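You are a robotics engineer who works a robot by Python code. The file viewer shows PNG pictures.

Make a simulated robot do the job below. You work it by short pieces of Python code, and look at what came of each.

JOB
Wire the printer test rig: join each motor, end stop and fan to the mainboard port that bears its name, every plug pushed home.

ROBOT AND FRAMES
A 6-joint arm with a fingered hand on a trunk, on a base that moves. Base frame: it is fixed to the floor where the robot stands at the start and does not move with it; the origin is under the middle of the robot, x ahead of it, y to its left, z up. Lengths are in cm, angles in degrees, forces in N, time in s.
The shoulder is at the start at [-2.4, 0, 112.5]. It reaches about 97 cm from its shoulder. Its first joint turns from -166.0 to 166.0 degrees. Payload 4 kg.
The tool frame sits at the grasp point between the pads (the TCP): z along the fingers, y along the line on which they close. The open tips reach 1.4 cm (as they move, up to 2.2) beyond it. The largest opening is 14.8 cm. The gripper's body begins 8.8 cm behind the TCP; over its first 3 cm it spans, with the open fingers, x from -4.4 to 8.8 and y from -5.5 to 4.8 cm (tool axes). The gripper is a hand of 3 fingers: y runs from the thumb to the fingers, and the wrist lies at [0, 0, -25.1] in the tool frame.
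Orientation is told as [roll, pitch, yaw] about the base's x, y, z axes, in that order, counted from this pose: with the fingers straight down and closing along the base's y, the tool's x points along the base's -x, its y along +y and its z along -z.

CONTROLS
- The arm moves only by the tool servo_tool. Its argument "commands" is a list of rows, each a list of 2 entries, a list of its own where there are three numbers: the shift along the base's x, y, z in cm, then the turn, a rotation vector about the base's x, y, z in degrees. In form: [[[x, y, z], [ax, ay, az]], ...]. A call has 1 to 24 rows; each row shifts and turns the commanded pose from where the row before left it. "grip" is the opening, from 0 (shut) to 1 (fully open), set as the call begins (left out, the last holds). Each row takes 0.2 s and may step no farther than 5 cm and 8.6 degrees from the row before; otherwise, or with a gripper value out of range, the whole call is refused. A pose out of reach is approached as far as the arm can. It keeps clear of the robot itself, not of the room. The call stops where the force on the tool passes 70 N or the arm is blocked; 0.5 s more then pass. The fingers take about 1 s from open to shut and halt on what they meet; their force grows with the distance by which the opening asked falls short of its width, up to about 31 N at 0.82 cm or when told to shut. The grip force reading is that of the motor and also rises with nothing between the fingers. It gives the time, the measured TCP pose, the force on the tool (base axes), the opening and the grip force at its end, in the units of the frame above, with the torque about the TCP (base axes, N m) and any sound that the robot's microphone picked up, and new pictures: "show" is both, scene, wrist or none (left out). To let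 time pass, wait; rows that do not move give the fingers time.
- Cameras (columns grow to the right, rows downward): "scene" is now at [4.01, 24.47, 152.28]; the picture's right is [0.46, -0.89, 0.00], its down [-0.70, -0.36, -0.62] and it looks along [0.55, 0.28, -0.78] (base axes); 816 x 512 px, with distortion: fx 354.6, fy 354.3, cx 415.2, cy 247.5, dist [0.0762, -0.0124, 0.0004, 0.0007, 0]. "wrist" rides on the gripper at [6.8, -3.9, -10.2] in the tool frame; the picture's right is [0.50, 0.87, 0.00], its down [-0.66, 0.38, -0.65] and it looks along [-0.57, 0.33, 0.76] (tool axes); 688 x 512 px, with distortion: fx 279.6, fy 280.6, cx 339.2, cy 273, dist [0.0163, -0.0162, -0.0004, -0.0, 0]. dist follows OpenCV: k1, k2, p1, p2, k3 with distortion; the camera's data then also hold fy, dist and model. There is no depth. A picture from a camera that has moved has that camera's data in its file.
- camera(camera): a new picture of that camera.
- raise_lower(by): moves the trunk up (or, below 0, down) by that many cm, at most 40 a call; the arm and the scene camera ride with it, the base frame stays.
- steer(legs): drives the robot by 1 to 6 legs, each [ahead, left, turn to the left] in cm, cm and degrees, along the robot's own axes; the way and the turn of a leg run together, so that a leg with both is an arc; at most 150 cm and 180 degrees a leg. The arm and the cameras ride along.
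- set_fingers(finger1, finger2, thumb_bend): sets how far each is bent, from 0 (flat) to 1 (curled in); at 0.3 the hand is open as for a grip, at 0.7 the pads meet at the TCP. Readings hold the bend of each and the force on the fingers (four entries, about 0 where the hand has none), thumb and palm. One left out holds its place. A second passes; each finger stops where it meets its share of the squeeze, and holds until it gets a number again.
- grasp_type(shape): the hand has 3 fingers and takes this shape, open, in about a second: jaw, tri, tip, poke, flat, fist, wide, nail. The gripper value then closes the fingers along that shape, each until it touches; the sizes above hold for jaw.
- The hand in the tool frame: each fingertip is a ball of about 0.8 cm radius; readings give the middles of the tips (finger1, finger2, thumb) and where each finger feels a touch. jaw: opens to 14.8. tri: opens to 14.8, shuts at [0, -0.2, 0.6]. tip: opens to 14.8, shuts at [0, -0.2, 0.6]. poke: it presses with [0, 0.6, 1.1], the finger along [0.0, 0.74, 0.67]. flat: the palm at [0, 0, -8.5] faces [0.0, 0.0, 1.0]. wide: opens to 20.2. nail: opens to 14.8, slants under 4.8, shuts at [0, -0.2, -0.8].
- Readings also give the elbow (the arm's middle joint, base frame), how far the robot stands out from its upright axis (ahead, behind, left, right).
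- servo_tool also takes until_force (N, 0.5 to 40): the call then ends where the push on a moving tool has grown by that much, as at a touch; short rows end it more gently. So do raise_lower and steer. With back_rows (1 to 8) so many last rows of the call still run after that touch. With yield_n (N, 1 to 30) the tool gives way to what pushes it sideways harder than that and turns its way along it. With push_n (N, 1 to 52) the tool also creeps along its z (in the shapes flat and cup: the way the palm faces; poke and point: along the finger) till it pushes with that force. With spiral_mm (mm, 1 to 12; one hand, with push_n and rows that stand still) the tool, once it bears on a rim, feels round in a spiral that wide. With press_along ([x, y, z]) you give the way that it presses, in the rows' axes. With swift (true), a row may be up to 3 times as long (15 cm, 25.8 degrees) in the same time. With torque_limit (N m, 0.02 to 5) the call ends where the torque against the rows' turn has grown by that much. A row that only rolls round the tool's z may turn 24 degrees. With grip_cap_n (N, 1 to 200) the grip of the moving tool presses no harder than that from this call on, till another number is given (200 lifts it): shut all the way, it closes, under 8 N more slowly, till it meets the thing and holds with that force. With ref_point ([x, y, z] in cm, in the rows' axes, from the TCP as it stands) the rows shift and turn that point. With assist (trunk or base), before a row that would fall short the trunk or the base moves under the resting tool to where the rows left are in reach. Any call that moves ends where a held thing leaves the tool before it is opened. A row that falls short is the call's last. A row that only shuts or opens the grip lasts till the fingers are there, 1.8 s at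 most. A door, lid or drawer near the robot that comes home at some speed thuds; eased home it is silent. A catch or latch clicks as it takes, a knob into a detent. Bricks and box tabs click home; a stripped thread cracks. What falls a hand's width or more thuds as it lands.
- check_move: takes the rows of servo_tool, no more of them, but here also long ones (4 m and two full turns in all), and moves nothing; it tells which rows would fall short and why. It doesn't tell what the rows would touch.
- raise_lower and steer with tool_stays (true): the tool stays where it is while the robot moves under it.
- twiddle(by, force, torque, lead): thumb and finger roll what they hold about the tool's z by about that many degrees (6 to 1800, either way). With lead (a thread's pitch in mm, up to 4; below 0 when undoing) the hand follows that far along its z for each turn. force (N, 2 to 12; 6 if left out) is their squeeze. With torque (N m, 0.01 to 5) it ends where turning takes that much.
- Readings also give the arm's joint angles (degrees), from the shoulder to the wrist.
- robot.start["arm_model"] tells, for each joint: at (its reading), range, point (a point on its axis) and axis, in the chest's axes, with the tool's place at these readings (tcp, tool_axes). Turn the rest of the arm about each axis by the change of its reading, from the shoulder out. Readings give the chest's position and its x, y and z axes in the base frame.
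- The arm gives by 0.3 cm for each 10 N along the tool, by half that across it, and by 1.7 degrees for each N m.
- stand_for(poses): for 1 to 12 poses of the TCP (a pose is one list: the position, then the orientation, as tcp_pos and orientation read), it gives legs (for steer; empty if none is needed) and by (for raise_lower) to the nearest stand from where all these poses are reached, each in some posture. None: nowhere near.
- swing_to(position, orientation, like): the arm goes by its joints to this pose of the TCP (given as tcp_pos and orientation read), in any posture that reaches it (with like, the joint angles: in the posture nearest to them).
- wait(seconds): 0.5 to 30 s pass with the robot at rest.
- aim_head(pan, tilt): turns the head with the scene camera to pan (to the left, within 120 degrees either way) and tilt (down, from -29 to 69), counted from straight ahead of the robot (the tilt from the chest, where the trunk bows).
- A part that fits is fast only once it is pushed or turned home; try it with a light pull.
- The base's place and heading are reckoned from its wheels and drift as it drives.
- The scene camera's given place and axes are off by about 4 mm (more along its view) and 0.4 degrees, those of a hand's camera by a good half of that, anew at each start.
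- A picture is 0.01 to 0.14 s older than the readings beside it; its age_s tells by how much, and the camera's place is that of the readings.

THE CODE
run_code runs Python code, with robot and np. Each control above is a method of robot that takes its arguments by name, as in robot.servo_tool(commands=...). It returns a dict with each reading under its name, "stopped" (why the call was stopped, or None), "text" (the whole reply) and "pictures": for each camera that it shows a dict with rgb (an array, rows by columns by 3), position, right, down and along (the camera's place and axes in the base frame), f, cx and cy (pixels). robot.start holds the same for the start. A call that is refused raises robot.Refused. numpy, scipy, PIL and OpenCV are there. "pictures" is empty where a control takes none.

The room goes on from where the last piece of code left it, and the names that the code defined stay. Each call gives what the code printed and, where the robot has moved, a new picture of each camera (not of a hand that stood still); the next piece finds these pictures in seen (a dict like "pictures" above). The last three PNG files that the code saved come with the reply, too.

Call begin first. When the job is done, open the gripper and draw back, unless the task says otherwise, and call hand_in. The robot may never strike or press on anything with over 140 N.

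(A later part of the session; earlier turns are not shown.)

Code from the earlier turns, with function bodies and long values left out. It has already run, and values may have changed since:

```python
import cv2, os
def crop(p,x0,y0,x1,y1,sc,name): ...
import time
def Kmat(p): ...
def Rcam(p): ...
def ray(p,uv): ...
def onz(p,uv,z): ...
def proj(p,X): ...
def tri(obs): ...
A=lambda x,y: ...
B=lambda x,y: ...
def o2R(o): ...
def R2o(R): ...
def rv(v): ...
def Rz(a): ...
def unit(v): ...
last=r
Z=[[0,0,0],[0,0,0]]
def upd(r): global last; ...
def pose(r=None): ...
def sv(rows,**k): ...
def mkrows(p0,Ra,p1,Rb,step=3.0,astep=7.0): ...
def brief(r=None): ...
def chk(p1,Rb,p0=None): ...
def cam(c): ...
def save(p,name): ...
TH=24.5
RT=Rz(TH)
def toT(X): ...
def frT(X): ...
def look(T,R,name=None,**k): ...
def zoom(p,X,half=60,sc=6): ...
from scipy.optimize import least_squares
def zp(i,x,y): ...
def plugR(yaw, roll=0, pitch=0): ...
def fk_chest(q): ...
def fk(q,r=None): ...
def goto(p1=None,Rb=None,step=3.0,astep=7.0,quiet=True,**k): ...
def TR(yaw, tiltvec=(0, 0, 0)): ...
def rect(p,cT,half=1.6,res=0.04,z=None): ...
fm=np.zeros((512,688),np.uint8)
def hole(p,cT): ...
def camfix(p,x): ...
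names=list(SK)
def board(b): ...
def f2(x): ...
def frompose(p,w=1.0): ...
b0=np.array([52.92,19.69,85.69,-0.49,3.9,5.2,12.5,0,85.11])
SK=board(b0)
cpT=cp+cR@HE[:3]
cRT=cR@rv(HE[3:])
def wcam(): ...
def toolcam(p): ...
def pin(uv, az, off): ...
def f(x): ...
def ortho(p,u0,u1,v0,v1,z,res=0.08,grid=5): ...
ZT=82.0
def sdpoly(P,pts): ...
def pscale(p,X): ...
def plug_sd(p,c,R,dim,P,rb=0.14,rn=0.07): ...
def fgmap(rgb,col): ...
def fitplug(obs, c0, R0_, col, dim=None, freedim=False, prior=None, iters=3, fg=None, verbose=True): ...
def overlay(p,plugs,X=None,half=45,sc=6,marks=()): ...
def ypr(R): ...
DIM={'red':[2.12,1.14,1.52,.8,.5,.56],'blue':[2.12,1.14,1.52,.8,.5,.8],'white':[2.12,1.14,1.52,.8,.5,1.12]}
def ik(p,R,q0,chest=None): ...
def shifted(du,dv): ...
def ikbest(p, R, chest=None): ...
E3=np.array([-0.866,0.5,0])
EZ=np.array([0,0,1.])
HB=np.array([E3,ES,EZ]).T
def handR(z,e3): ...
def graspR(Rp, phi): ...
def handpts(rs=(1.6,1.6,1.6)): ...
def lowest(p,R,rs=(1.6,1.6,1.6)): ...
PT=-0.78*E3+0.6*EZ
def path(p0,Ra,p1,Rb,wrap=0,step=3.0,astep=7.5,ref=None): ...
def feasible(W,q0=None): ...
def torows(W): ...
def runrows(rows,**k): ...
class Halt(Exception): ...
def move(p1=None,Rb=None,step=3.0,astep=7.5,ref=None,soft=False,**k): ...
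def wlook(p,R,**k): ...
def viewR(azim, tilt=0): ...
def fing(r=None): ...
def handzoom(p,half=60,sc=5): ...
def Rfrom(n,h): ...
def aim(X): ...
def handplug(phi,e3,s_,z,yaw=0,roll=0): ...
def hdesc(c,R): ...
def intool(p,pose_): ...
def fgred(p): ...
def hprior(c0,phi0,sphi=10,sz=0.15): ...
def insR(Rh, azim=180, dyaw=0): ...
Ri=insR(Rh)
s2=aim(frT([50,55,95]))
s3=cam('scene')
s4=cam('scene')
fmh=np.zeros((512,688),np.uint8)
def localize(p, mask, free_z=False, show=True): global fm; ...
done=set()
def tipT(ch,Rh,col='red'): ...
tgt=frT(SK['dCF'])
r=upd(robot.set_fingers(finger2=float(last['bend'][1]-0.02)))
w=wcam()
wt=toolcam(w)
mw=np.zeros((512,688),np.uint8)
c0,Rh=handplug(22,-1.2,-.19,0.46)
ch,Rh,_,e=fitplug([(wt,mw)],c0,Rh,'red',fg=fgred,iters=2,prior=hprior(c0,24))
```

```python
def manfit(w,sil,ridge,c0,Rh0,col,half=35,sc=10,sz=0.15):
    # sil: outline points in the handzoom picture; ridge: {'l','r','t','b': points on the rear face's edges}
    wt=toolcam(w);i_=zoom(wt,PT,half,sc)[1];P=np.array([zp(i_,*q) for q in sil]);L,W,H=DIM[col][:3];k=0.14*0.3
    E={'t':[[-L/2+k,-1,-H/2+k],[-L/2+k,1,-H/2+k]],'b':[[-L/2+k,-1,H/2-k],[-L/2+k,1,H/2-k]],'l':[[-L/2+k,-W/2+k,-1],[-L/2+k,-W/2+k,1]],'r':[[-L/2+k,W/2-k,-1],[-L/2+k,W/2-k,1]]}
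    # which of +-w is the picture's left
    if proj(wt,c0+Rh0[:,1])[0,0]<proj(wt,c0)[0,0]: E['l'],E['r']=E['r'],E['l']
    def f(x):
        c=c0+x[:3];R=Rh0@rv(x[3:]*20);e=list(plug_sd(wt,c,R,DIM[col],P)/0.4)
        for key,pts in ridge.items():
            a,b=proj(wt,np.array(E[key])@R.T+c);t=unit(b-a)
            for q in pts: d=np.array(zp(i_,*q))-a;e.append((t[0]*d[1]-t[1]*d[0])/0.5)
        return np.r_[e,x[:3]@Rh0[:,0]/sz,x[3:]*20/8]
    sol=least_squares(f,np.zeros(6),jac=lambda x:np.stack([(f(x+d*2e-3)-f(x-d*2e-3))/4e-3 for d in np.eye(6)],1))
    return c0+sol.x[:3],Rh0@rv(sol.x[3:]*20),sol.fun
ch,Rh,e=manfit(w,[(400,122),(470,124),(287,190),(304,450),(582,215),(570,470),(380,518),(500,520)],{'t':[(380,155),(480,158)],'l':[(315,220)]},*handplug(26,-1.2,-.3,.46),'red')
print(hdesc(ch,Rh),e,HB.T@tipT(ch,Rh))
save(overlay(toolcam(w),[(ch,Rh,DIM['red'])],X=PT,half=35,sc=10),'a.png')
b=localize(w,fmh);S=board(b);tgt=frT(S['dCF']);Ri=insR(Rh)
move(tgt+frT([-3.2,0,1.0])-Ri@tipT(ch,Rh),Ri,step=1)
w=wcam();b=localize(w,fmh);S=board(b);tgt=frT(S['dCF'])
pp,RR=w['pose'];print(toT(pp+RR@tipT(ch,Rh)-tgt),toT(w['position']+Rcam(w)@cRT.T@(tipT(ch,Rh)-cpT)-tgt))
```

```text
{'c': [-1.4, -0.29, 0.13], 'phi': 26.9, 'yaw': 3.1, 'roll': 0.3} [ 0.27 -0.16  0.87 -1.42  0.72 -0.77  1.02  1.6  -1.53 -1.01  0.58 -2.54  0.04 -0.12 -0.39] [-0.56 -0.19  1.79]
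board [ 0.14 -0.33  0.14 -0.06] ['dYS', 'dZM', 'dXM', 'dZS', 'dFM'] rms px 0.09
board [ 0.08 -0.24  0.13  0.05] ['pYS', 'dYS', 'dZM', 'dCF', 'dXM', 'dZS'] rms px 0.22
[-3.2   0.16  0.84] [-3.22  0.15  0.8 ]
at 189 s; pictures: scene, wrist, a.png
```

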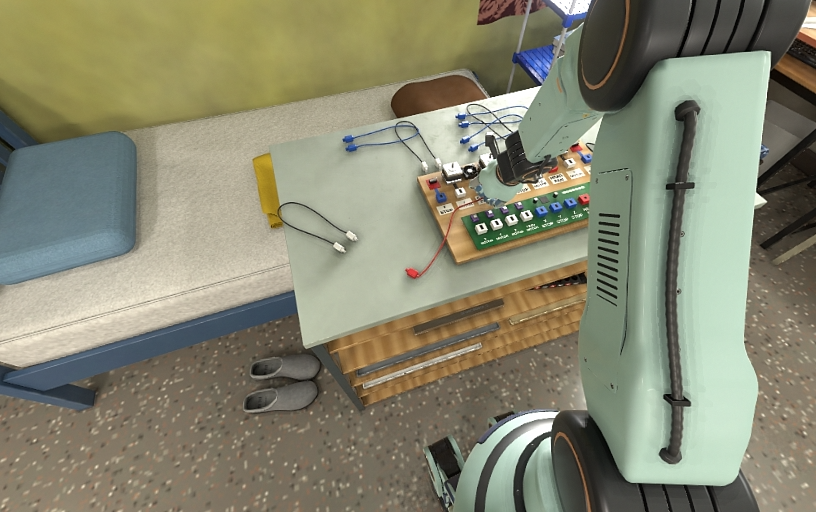

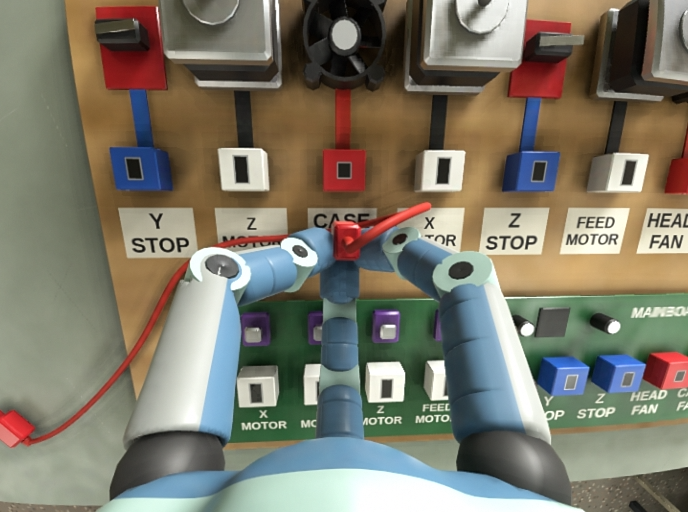

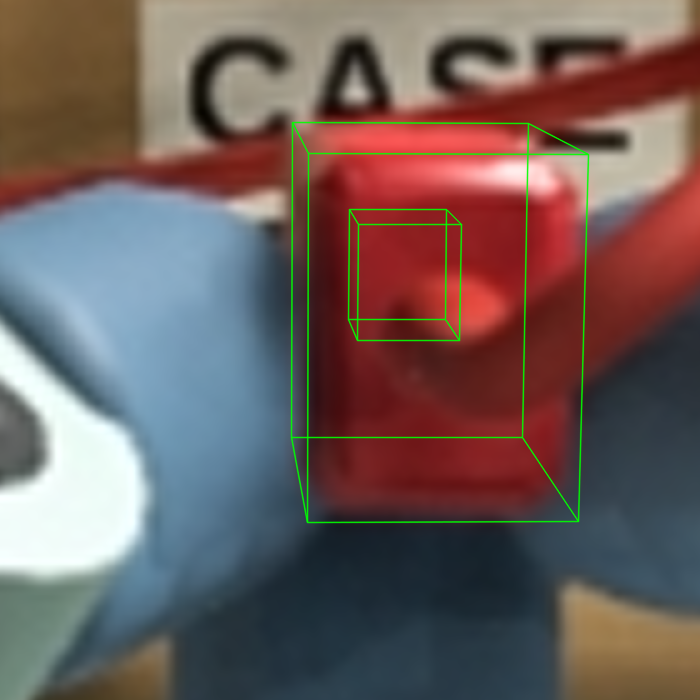

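```python
r=upd(robot.set_fingers(finger2=0.67));fing()
def tip_seen(w,ch,Rh,col): return w['position']+Rcam(w)@cRT.T@(tipT(ch,Rh,col)-cpT)
chA=ch+Rh[:,0]*0.25
d=tgt+[0,0,0.6]-tip_seen(w,chA,Rh,'red')
sv([[(d/4).tolist(),[0,0,0]]]*4+[Z])
w=wcam();b=localize(w,fmh);tgt=frT(board(b)['dCF']);err=tip_seen(w,chA,Rh,'red')-tgt;print('tip-hole',toT(err))
save(zoom(w,tgt,50,7)[0],'a.png')
sv([[[-err[0],-err[1],0],[0,0,0]],Z])
z0=pose()[0][2]-err[2]
for i in range(14):
    r=sv([[[0,0,-.1],[0,0,0]],Z,Z]);F=toT(r['mean force']);print(round(r['tcp_pos'][2]-z0,2),F,r['finger forces'],[l for l in r['text'].split('\n') if 'sound' in l or 'click' in l])
    if np.linalg.norm(F)>2.5: break
fing()
```

```text
tips(e3,s,z) [[-0.4, -1.32, 0.39], [1.28, 0.01, 0.55], [-0.56, 0.84, 0.32]] touch [[-0.41, -0.83, 0.4], None, [-0.44, 0.31, 0.37]] ff [9.8, 0.0, 0.1, 0.1, 9.9, 0.0] gf 9.9 F [0.4, -1.0, -0.4]
board [ 0.17 -0.3   0.1  -0.01] ['dYS', 'dZS'] rms px 0.03
tip-hole [ 0.09 -0.15  0.79]
0.73 [ 0.09 -0.02 -0.02] [9.9, 0.1, 0.0, 0.0, 9.9, 0.0] []
0.64 [0.59 0.23 0.75] [10.0, 0.0, 0.1, 0.0, 9.7, 0.0] []
0.57 [ 0.81 -0.63  0.77] [10.1, 0.1, 0.1, 0.0, 9.6, 0.1] []
0.55 [-0.33 -1.01  1.73] [10.7, 0.0, 0.0, 0.0, 9.2, 0.0] []
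0.54 [ 0.2  -1.52  2.13] [10.6, 0.1, 0.0, 0.0, 9.2, 0.0] []
tips(e3,s,z) [[-0.49, -1.41, 0.44], [1.28, 0.01, 0.55], [-0.56, 0.84, 0.32]] touch [[-0.42, -0.77, 0.37], None, [-0.44, 0.35, 0.32]] ff [10.6, 0.1, 0.0, 0.0, 9.2, 0.0] gf 9.4 F [0.5, -1.4, 2.1]
at 195 s; pictures: scene, wrist, a.png
```

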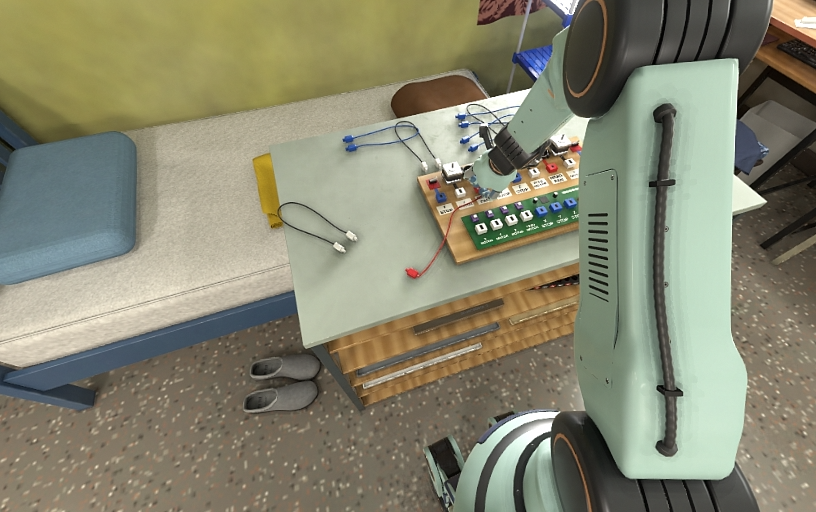

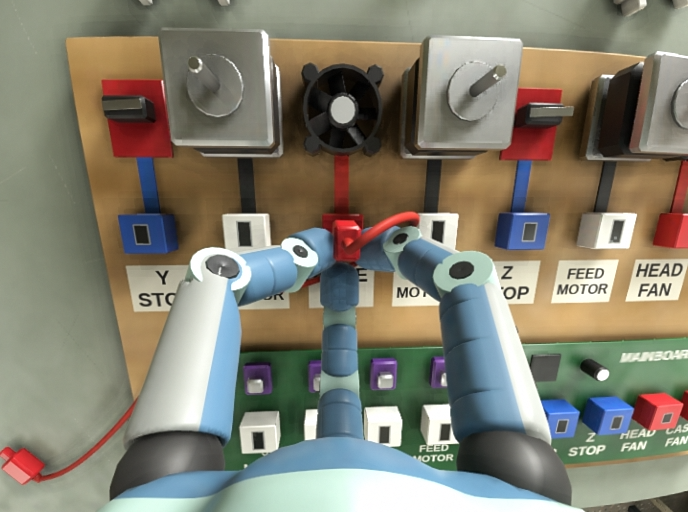

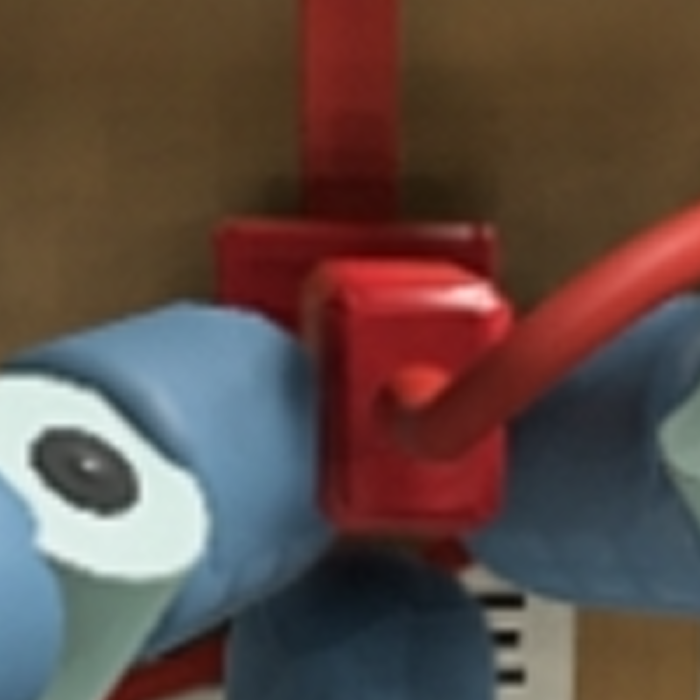

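```python
w=wcam(); s5=aim(tgt)
sv([[[0,0,.3],[0,0,0]]]*3+[Z]);w2=wcam();fing()
s6=cam('scene')
save(np.vstack([np.hstack([zoom(q,tgt,35,10)[0] for q in (s5,s6)]),np.hstack([handzoom(q,70,5) for q in (w,w2)])]),'a.png')
```

```text
tips(e3,s,z) [[-0.54, -1.22, 0.36], [1.28, 0.01, 0.55], [-0.44, 0.7, 0.2]] touch [[-0.58, -1.02, 0.55], None, [-0.39, 0.12, 0.33]] ff [8.7, 0.0, 0.0, 0.0, 8.8, 0.0] gf 9.2 F [-0.1, 0.8, -0.6]
at 197 s; pictures: scene, wrist, a.png
```

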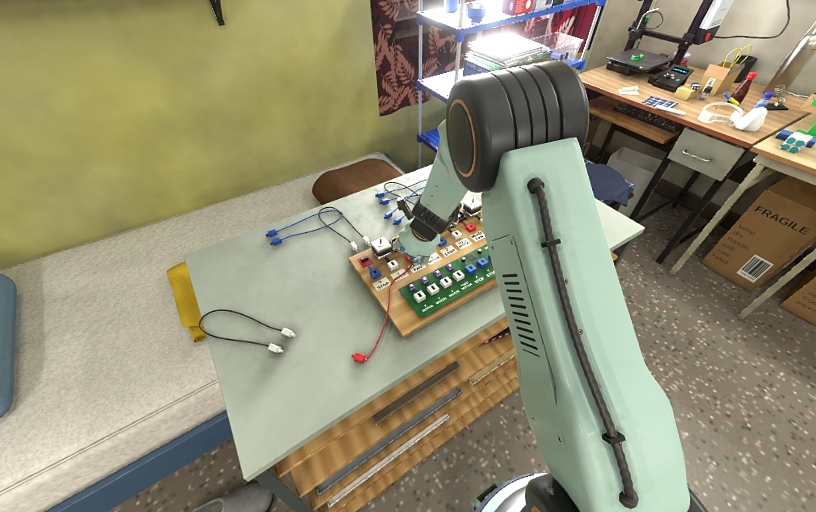

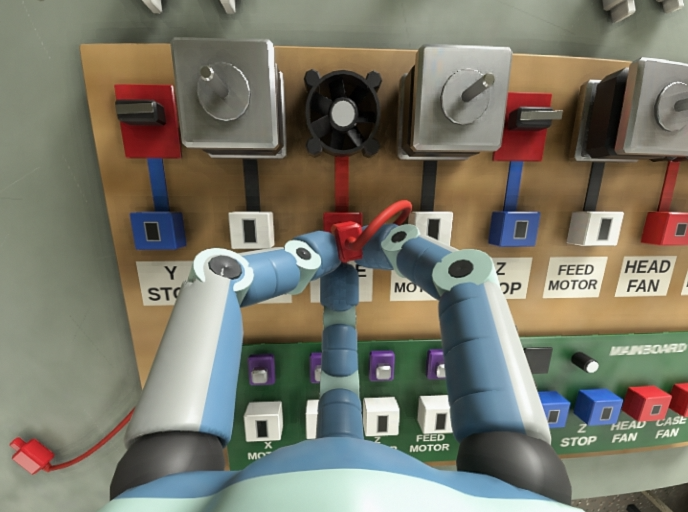

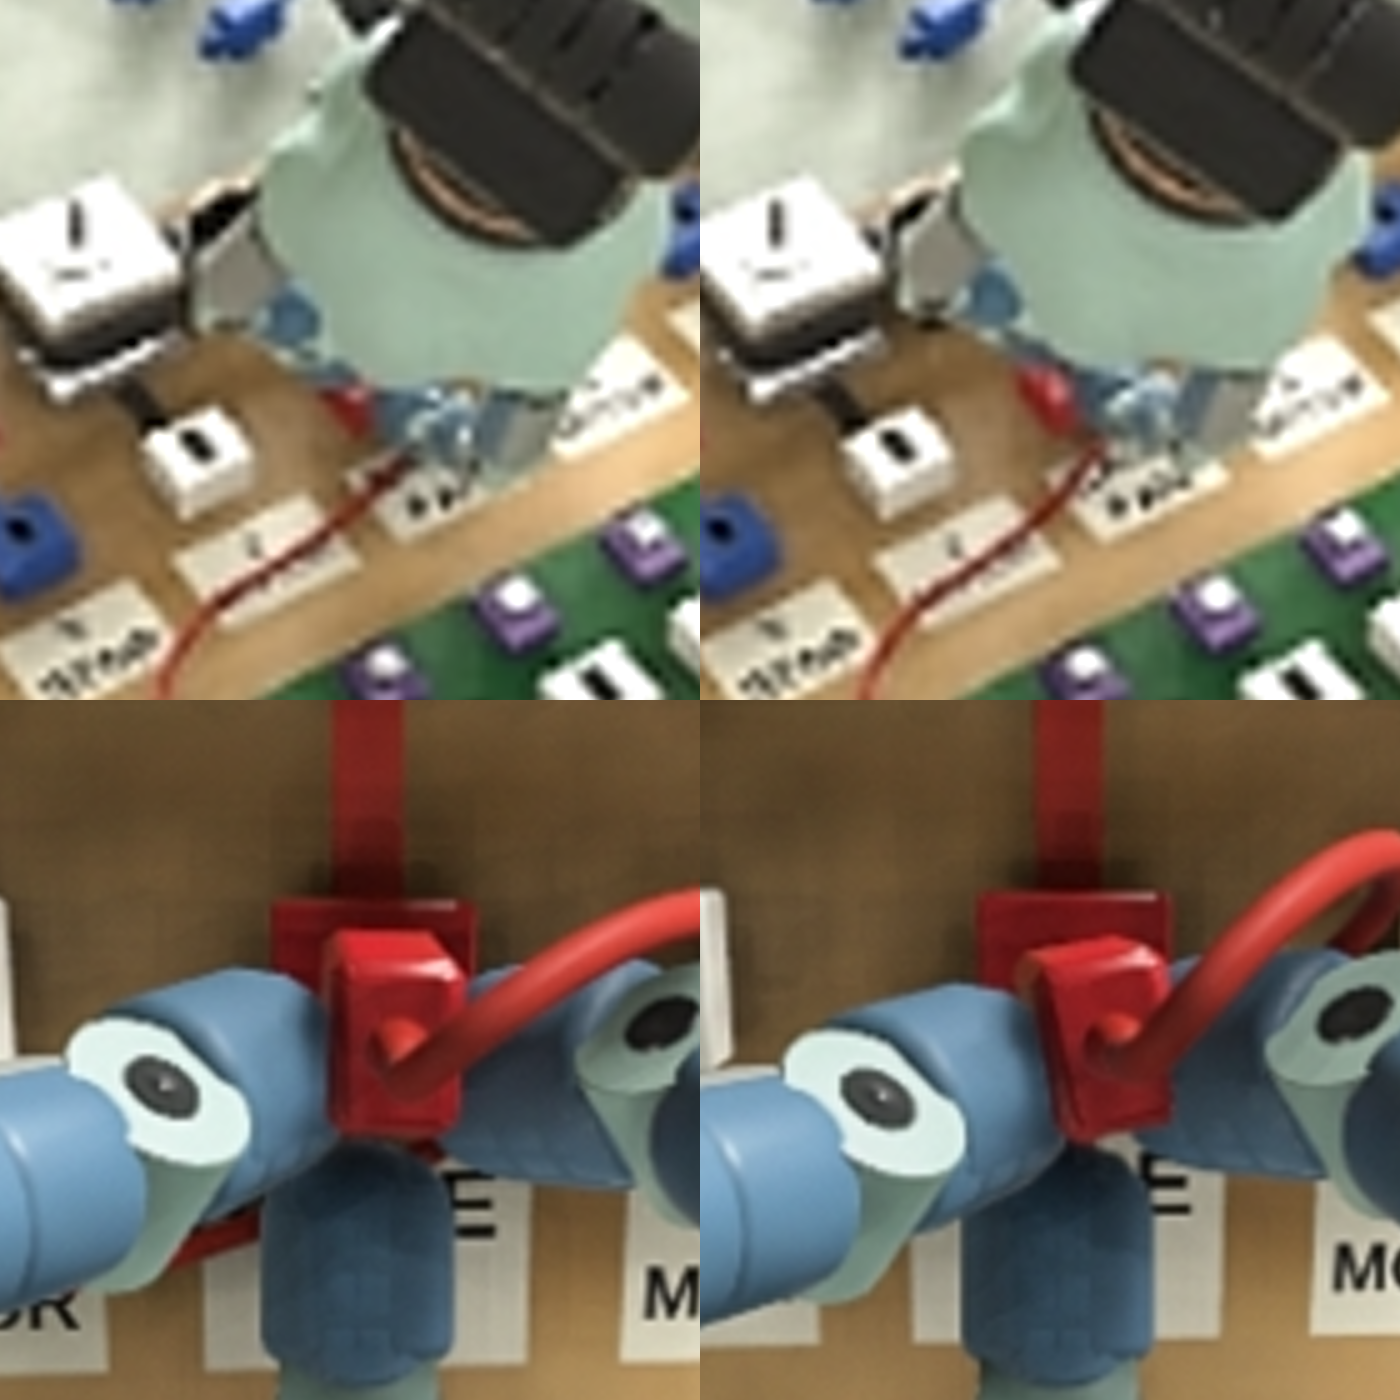

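```python
p_,R_=pose()
W=path(p_,R_,frT([61,34,89.5]),R_,step=3)+path(frT([61,34,89.5]),R_,frT([58,52,89]),R_,step=4)[1:]+path(frT([58,52,89]),R_,frT([58,53,85.3]),R_,step=2)[1:]
print(feasible(W));runrows(torows(W));fing();w=wcam()
move(frT([58,53,84.0]),R_,step=.3,until_force=1.0,soft=True);fing();brief()
save(np.hstack([handzoom(q,70,5) for q in (w,wcam())]),'a.png')
```

```text
(True, array([ -9.55,  32.1 ,   0.  , 120.52,  53.83, -10.47,  74.32]))
tips(e3,s,z) [[-0.63, -1.32, 0.38], [1.28, 0.01, 0.55], [-0.36, 0.61, 0.21]] touch [[-0.62, -1.01, 0.51], None, [-0.32, 0.15, 0.32]] ff [8.9, 0.1, 0.1, 0.1, 8.9, 0.0] gf 8.9 F [0.0, 0.4, 0.3]
tips(e3,s,z) [[-0.63, -1.32, 0.38], [1.28, 0.01, 0.55], [-0.36, 0.61, 0.21]] touch [[-0.56, -1.06, 0.45], None, [-0.33, 0.1, 0.3]] ff [8.8, 0.0, 0.1, 0.0, 8.8, 0.0] gf 8.7 F [0.4, -1.3, 0.3]
t 200.6 p [30.67, 72.2, 84.12] o [-11.4, 24.5, 172.2] F [0.4, -1.3, 0.3] w 0.45 ff [8.8, 0.0, 0.1, 0.0, 8.8, 0.0] J [-9.4, 33.6, 0.0, 120.6, 48.2, -11.4, 79.9]
at 201 s; pictures: scene, wrist, a.png
```

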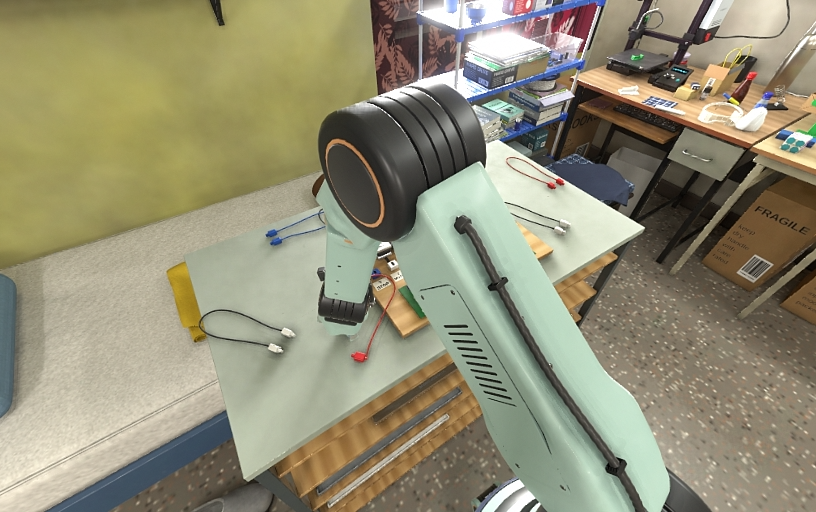

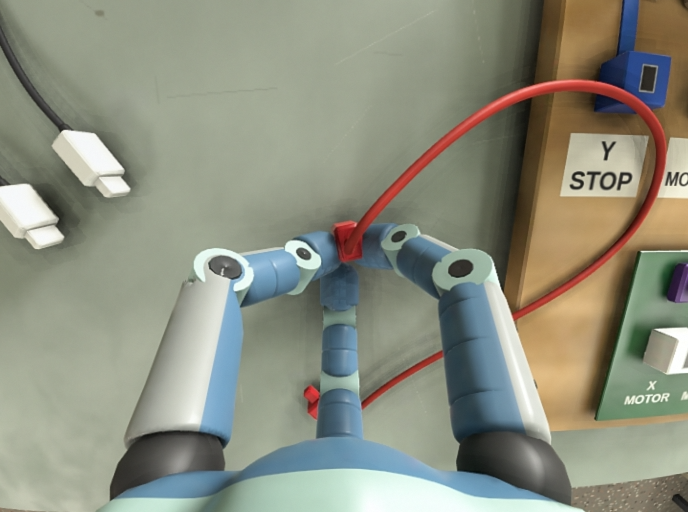

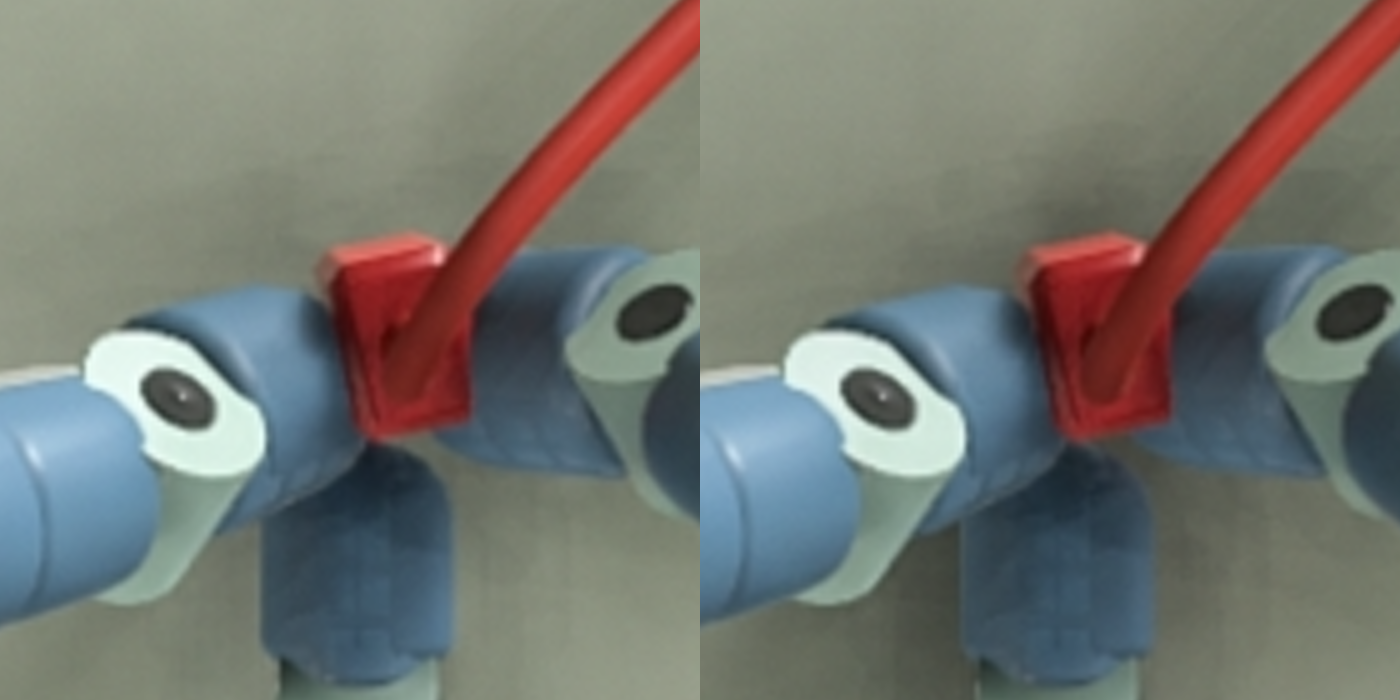

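```python
r=upd(robot.set_fingers(finger2=0.72));fing()
for i in range(10):
    r=sv([[[0,0,-.1],[0,0,0]],Z,Z]);F=toT(r['mean force']);print(r['tcp_pos'][2],F,r['finger forces'])
    if F[2]>2.0: break
fing();w=wcam()
r=sv([Z]*4,grip=0.25,grip_cap_n=10);fing()
move(pose()[0]+[0,0,6],None,step=1.5)
r=sv([Z]*4,grip=1.0)
save(np.hstack([handzoom(q,70,5) for q in (w,wcam())]),'a.png')
```

```text
tips(e3,s,z) [[-0.63, -1.32, 0.38], [0.84, 0.04, 0.45], [-0.33, 0.72, 0.2]] touch [[-0.57, -1.13, 0.51], None, [-0.29, 0.18, 0.26]] ff [8.7, 0.1, 0.0, 0.0, 9.9, 0.1] gf 9.5 F [0.3, 0.5, -1.4]
84.25 [-0.28 -0.29  2.66] [9.2, 0.0, 0.0, 0.0, 10.6, 0.0]
tips(e3,s,z) [[-0.63, -1.32, 0.38], [0.84, 0.04, 0.45], [-0.39, 0.62, 0.18]] touch [[-0.7, -1.07, 0.54], None, [-0.29, 0.14, 0.3]] ff [9.2, 0.0, 0.0, 0.0, 10.6, 0.0] gf 9.9 F [-0.2, -0.6, 2.6]
tips(e3,s,z) [[-1.3, -2.24, 0.56], [2.35, -0.05, 0.39], [-1.3, 2.25, 0.58]] touch [None, [2.72, 0.17, 1.1], None] ff [0.1, 7.1, 0.1, 0.0, 0.0, 0.0] gf 0.0 F [2.5, 0.1, 6.9]
at 208 s; pictures: scene, wrist, a.png
```

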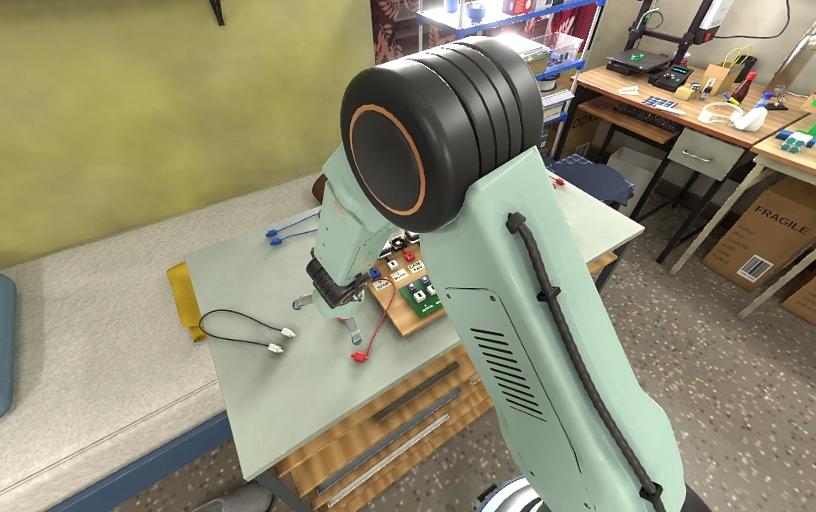

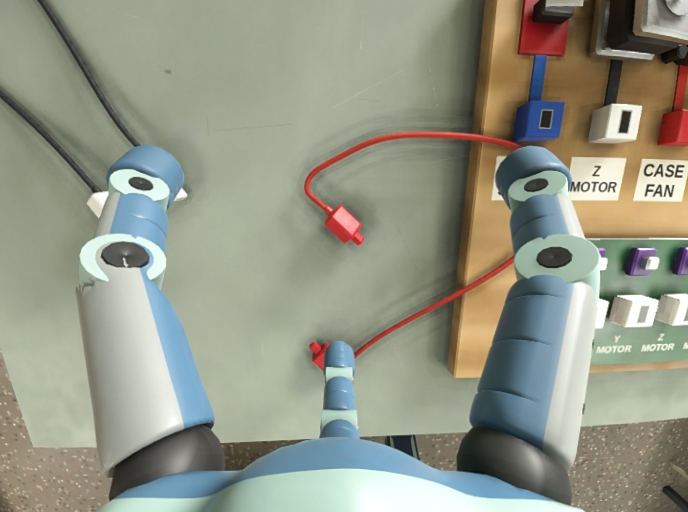

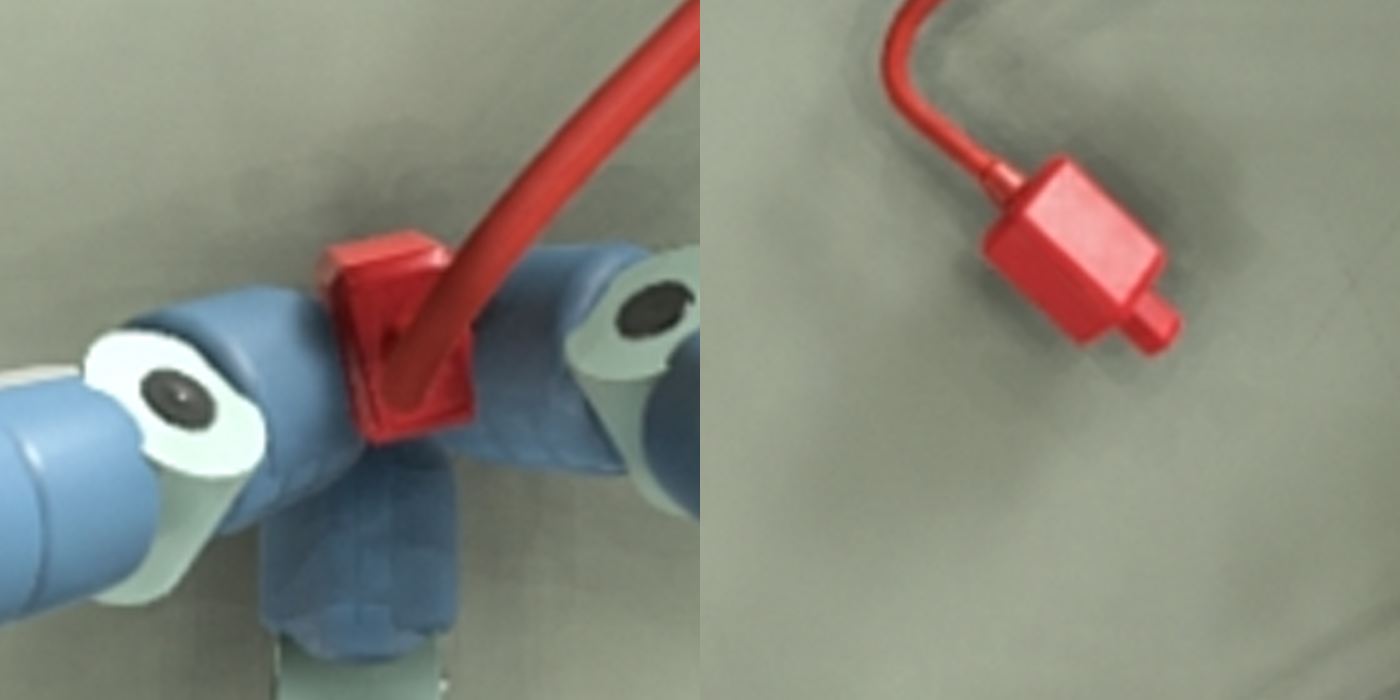

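```python
DIM={'red':[2.2,1.2,1.6,.82,.5,.56],'blue':[2.2,1.2,1.6,.82,.5,.8],'white':[2.2,1.2,1.6,.82,.5,1.12]}
move(frT([54,54,95]),viewR(0,0))
V=[wlook(frT([54,54,88.5]),viewR(az,0)) for az in (20,100,180)]
def tableprior(c,R,d):
    low=c[2]-(np.abs(R[2])@(np.array(d[:3])/2-0.14))-0.14
    return [(low-ZT)/0.06*.6]
def findplug(V,T,yaw,col,rolls=(0,45,90,135),fg=None,masks=None,zprior=tableprior):
    res=[];obs=[(v,fm if masks is None else masks[i]) for i,v in enumerate(V)]
    for ro in rolls:
        res.append(fitplug(obs,frT(T),plugR(TH+yaw,ro),col,prior=zprior,fg=fg,iters=3))
    res.sort(key=lambda x:x[3]);c,R,d,e=res[0]
    a=ypr(R)
    if abs(a[2])>90: R=R@rv([180,0,0])
    print(toT(c),ypr(R),[round(x[3],3) for x in res]);return c,R,d
print(toT(onz(V[0],(330,250),82.8)))
save(np.hstack([ortho(v,44,64,44,64,82.8,0.04,2) for v in V]),'a.png')
```

```text
Traceback (most recent call last):
  File "code38", line 3, in <module>
    move(frT([54,54,95]),viewR(0,0))
    ~~~~^^^^^^^^^^^^^^^^^^^^^^^^^^^^
  File "code22", line 39, in move
    raise Halt('infeasible %s'%why)
Halt: infeasible [('joint', 4, array([ -9.,  23.,   0., 114., 168., -23., -40.])), ('joint', 4, array([ -9.,  23.,   0., 115., 163., -19., 111.]))]
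at 208 s; pictures: none, as the robot has not moved
```

```python
def swing(p,R,q=None):
    if q is None:
        q,ok=ikbest(p,R)
        if not ok: raise Halt('no ik')
    r=upd(robot.swing_to(position=[float(x) for x in p],orientation=[float(x) for x in R2o(R)],like=[float(x) for x in q]))
    if r['stopped']: raise Halt(r['stopped'])
    return r
move(pose()[0]+[0,0,10]);brief()
swing(frT([56,54,100]),viewR(20,0));brief()
V=[wlook(frT([54,54,88.5]),viewR(az,0)) for az in (20,100,180)]
def tableprior(c,R,d):
    low=c[2]-(np.abs(R[2])@(np.array(d[:3])/2-0.14))-0.14
    return [(low-ZT)/0.06*.6]
def findplug(V,T,yaw,col,rolls=(0,45,90,135),fg=None,masks=None,zprior=tableprior):
    res=[];obs=[(v,fm if masks is None else masks[i]) for i,v in enumerate(V)]
    for ro in rolls:
        res.append(fitplug(obs,frT(T),plugR(TH+yaw,ro),col,prior=zprior,fg=fg,iters=3))
    res.sort(key=lambda x:x[3]);c,R,d,e=res[0]
    a=ypr(R)
    if abs(a[2])>90: R=R@rv([180,0,0])
    print(toT(c),ypr(R),[round(float(x[3]),3) for x in res]);return c,R,d
save(np.hstack([ortho(v,44,64,44,64,82.8,0.04,2) for v in V]),'a.png')
```

```text
t 208.8 p [30.71, 72.17, 99.93] o [-11.4, 24.4, 172.2] F [0.4, -0.3, -0.5] w 14.62 ff [0.1, 0.1, 0.0, 0.0, 0.1, 0.1] J [-10.1, 13.1, 0.0, 118.9, 148.5, -16.9, -21.5]  
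t 212.3 p [28.55, 72.39, 99.99] o [-0.2, -0.2, -165.5] F [-0.8, 0.5, 0.7] w 14.62 ff [0.0, 0.0, 0.0, 0.1, 0.0, 0.1] J [-7.8, 21.7, 0.0, 98.7, -1.2, 52.3, 109.1]
at 219 s; pictures: scene, wrist, a.png
```

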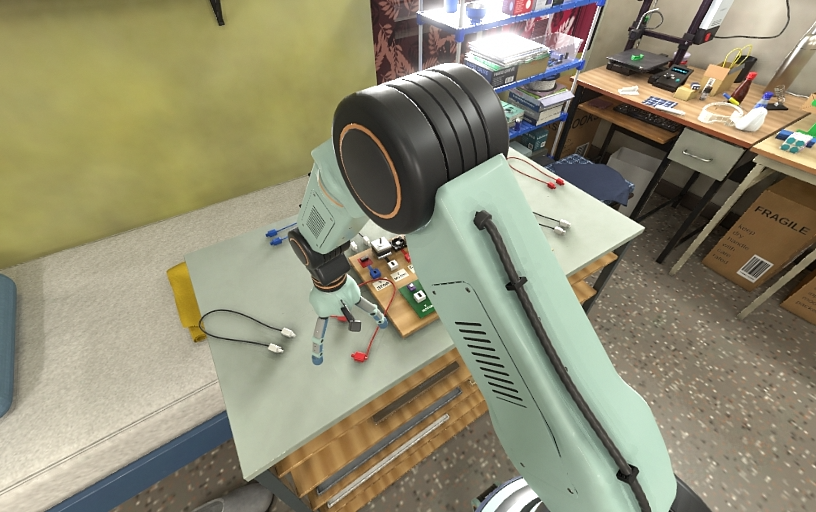

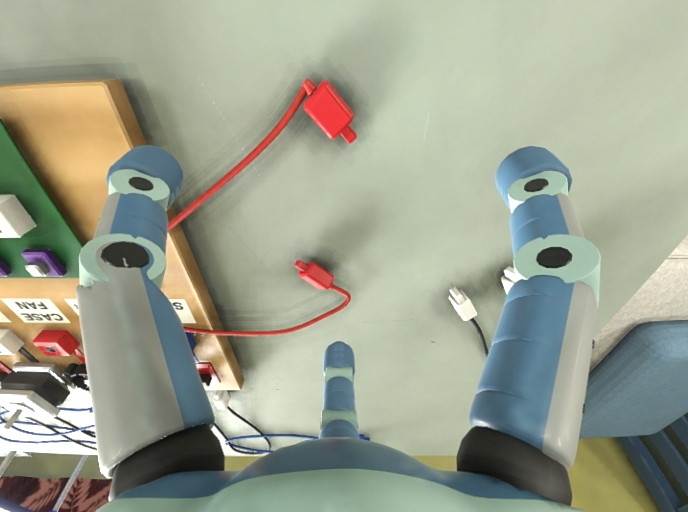

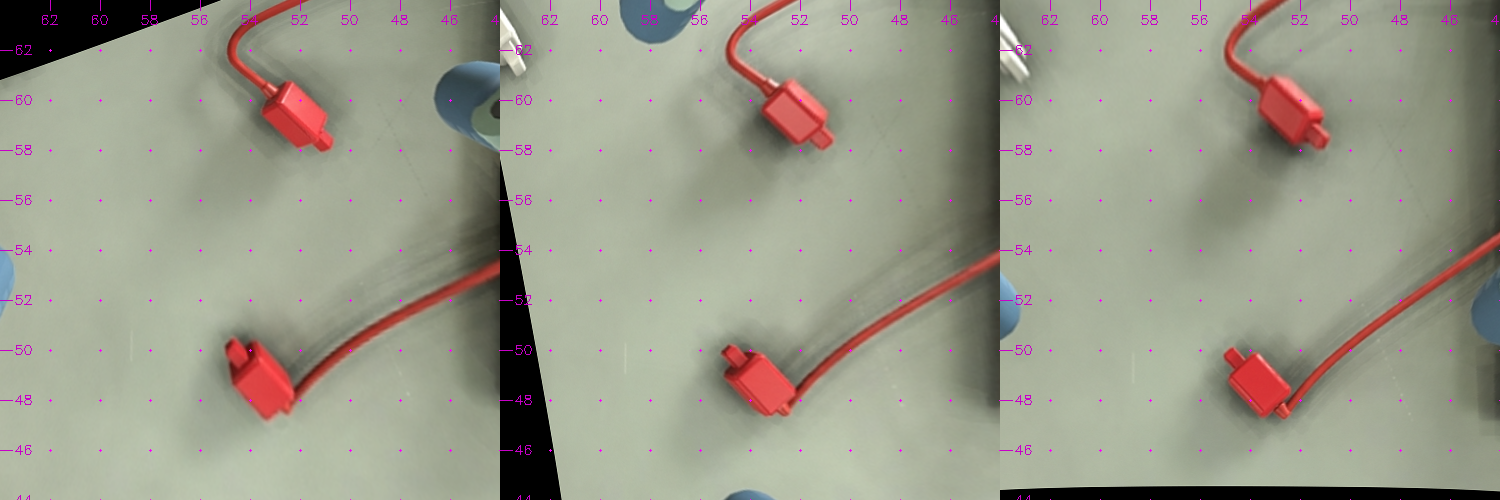

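```python
t0=time.time()
A1=findplug(V,[59.4,52.2,82.8],225,'red',rolls=(-30,30,90))
A2=findplug(V,[48.6,53.5,82.8],42,'red',rolls=(-30,30,90))
print(time.time()-t0)
save(np.vstack([np.hstack([overlay(q,[o],half=35,sc=5) for q in V]) for o in (A1,A2)]),'a.png')
print(fitplug([(v,fm) for v in V],A2[0],A2[1],'red',freedim=True,iters=1)[2:],fitplug([(v,fm) for v in V],A1[0],A1[1],'red',freedim=True,iters=1)[2:])
```

```text
[59.48 52.28 82.87] [-133.09    0.07   46.27] [0.156, 0.224, 0.243]
[48.62 53.56 82.58] [43.29 -2.44 87.71] [0.22, 0.222, 0.243]
15.278799295425415
(array([2.12, 1.09, 1.61, 0.8 , 0.5 , 0.58]), np.float64(0.20641481941048875)) (array([2.1 , 1.15, 1.58, 0.77, 0.49, 0.64]), np.float64(0.12160072327127774))
at 219 s; pictures: a.png
```

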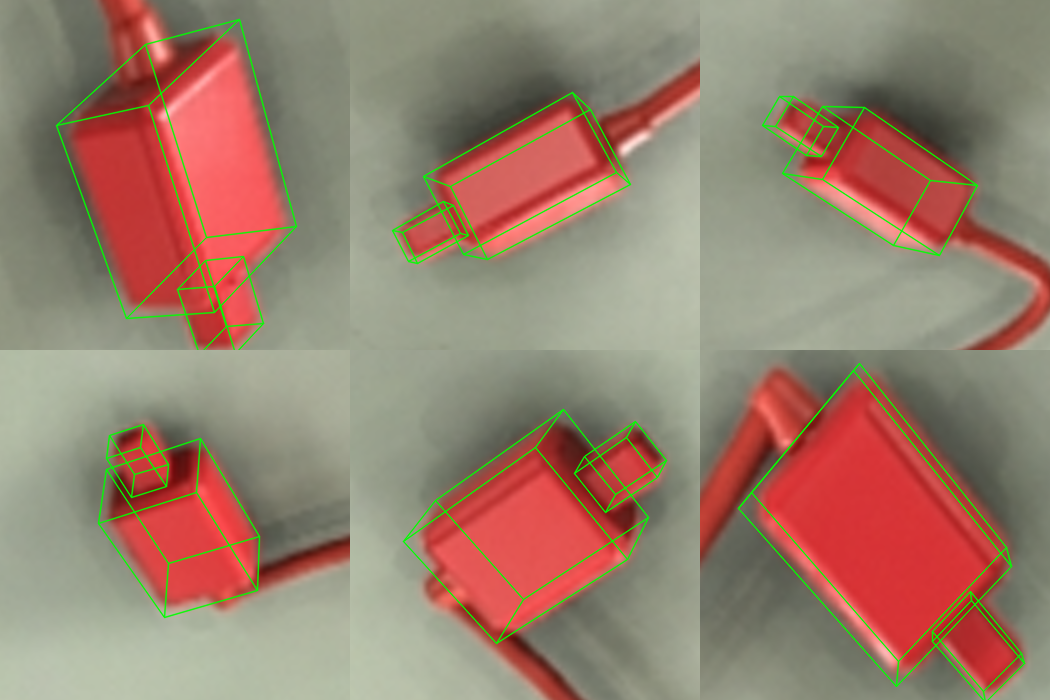

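```python
DIM={'red':[2.15,1.15,1.6,.8,.5,.6],'blue':[2.15,1.15,1.6,.8,.5,.82],'white':[2.15,1.15,1.6,.8,.5,1.14]}
def r2g(r_): return float((2*r_-1.6)/14.8)
def pickpose(c,yawT,phi,delta,hP=1.1,rP=1.45):
    Rq=plugR(TH+yawT,0);R=graspR(Rq,phi);Pw=c-delta*Rq[:,0];Pw[2]=ZT+hP
    return Pw-R@(-rP/2*E3+0.55*EZ),R,Rq
c,Rp,_=A1
p,R,Rq=pickpose(c,ypr(Rp)[0],48,0.6,1.35)
print(ikbest(p,R),lowest(p,R,(2.4,)*3))
move(frT([57,53,93]),viewR(47,10),grip=r2g(2.4))
move(p+[0,0,3],R)
move(p,R,step=0.4,until_force=1.5,soft=True);brief()
g=[wcam()]
for k in range(3):
    sv([[(Rq[:,1]*0.2).tolist(),[0,0,0]]]*2+[Z]);g.append(wcam())
save(np.hstack([handzoom(q,45,4) for q in g]),'a.png');fing()
```

```text
(array([-15.,  68.,   0.,  47., -22.,  95.,  94.]), True) {'f1': np.float64(82.05), 'f2': np.float64(84.45), 'th': np.float64(82.04), 'body': np.float64(88.36), 'cam': np.float64(85.6)}
STOPPED stopped in row 8: the force on the tool changed by as much as was asked; the commanded pose now lies on the row's line, as far along as the tool got
t 226.6 p [32.64, 72.61, 84.2] o [24.3, -35.3, -146.4] F [-0.1, -0.3, 0.1] w 3.13 ff [0.0, 0.0, 0.0, 0.0, 0.2, 0.1] J [-14.5, 67.8, 0.0, 47.4, -22.4, 94.8, 94.5] STOP stopped in row 8: the force on the tool changed by as much as was asked; the commanded pose now lies on the row's line, as far along as the tool got
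tips(e3,s,z) [[-1.19, -2.13, 0.63], [2.39, 0.05, 0.62], [-1.24, 2.04, 0.58]] touch [None, None, [-1.75, 2.03, 1.52]] ff [0.0, 0.0, 0.0, 0.1, 0.5, 0.1] gf 0.0 F [-0.1, 0.2, 0.2]
at 229 s; pictures: scene, wrist, a.png
```

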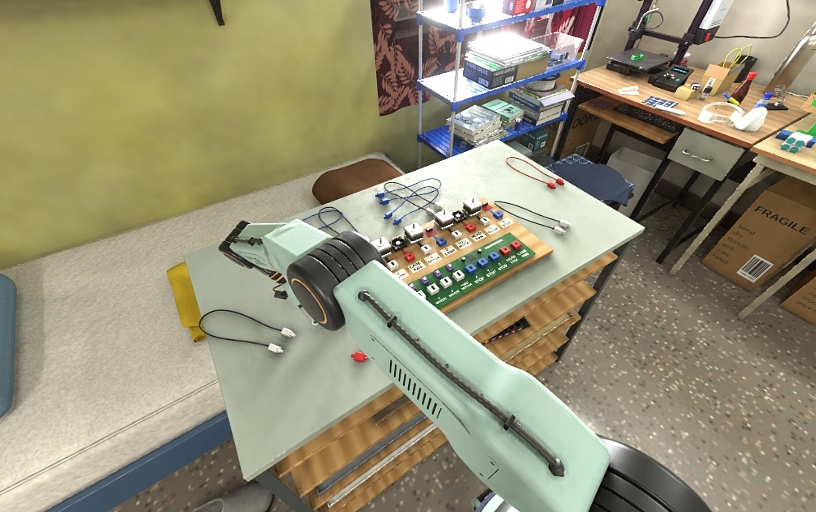

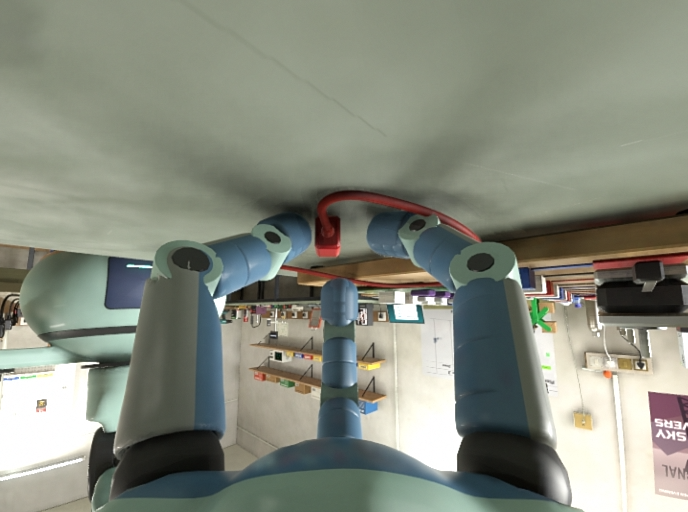

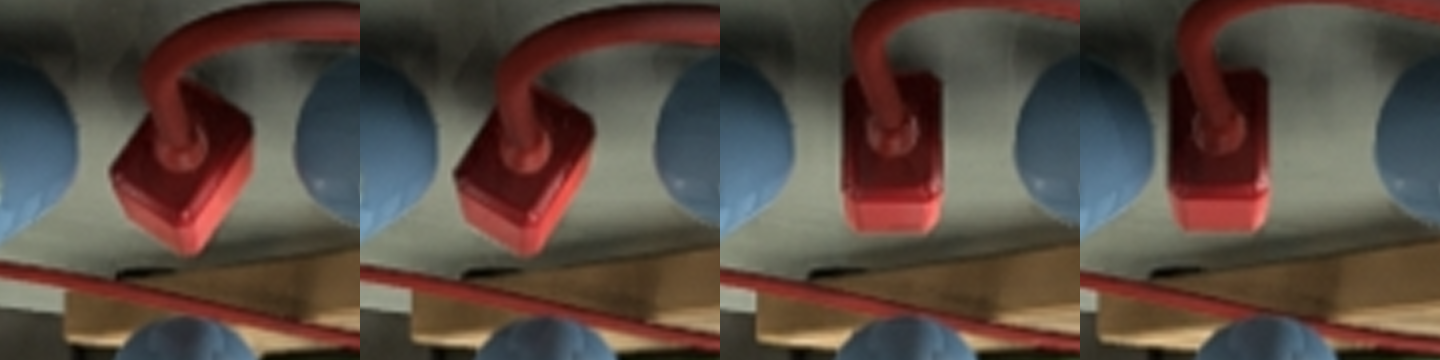

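```python
fgR=lambda p:np.clip(((p['rgb'][...,0].astype(float)-p['rgb'][...,1])/(p['rgb'][...,0].astype(float)+p['rgb'][...,1]+20)-0.05)/0.35,0,1)
c1,Rp1,_,e=fitplug([(g[-1],None)],c+Rq[:,1]*0.6-[0,0,.1],Rq,'red',fg=fgR,prior=lambda cc,R,d:tableprior(cc,R,d)+[(cc-c)@Rq[:,0]/0.15,R[2,0]/0.03]);print(toT(c1),ypr(Rp1),e,toT(c))
save(overlay(g[-1],[(c1,Rp1,DIM['red'])],half=35,sc=7),'b.png')
p,R,Rq=pickpose(c1,ypr(Rp1)[0],48,0.55,1.4)
move(p,R,step=.3,astep=3)
sv([Z]*2,grip=r2g(1.75),grip_cap_n=200);fing()
move(p-[0,0,.5],R,step=.1,until_force=1.0,soft=True);brief();print(toT(p))
g=[wcam()]
for r_ in (1.35,1.2,1.1):
    sv([Z]*4,grip=r2g(r_));fing();print(last['gripper_width']);g.append(wcam())
save(np.hstack([handzoom(q,45,4) for q in g]),'a.png')
```

```text
[59.93 51.66 82.73] [-134.77    0.13    0.33] 0.19046165418085836 [59.48 52.28 82.87]
tips(e3,s,z) [[-0.38, -1.08, 0.33], [0.71, 0.11, 0.05], [-0.72, 1.33, 0.45]] touch [[-0.53, -0.49, 0.4], None, [-0.61, 0.8, 0.44]] ff [3.2, 0.1, 0.0, 0.0, 3.2, 0.0] gf 2.8 F [-0.5, -0.3, -0.7]
STOPPED stopped in row 2: the force on the tool changed by as much as was asked; the commanded pose now lies on the row's line, as far along as the tool got
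t 231.8 p [33.35, 72.31, 84.2] o [24.1, -35.5, -148.2] F [0.8, 0.3, 0.2] w 1.8 ff [0.3, 0.0, 0.0, 0.1, 0.3, 0.0] J [-13.5, 69.4, 0.0, 44.1, -21.7, 96.7, 94.4] STOP stopped in row 2: the force on the tool changed by as much as was asked; the commanded pose now lies on the row's line, as far along as the tool got
[60.2  51.93 84.29]
tips(e3,s,z) [[-0.38, -1.16, 0.44], [0.36, -0.05, -0.11], [-0.6, 1.03, 0.37]] touch [[-0.38, -0.7, 0.43], [0.04, -0.19, 0.66], [-0.58, 0.61, 0.43]] ff [13.6, 15.6, 0.0, 0.0, 13.5, 0.1] gf 17.5 F [0.3, 0.2, 3.0]
1.53
tips(e3,s,z) [[-0.38, -1.16, 0.44], [0.32, 0.09, -0.12], [-0.6, 1.03, 0.37]] touch [[-0.31, -0.64, 0.36], [-0.03, -0.27, 0.71], [-0.51, 0.66, 0.34]] ff [19.7, 22.1, 0.0, 0.0, 19.7, 0.0] gf 25.6 F [0.0, -1.0, 4.7]
1.45
tips(e3,s,z) [[-0.27, -1.11, 0.36], [0.27, -0.15, -0.17], [-0.55, 0.94, 0.37]] touch [[-0.33, -0.62, 0.44], [-0.06, -0.29, 0.77], [-0.53, 0.51, 0.38]] ff [22.6, 26.7, 0.0, 0.1, 23.9, 0.1] gf 30.7 F [-0.6, 0.3, 4.0]
1.44
at 235 s; pictures: scene, wrist, b.png, a.png
```

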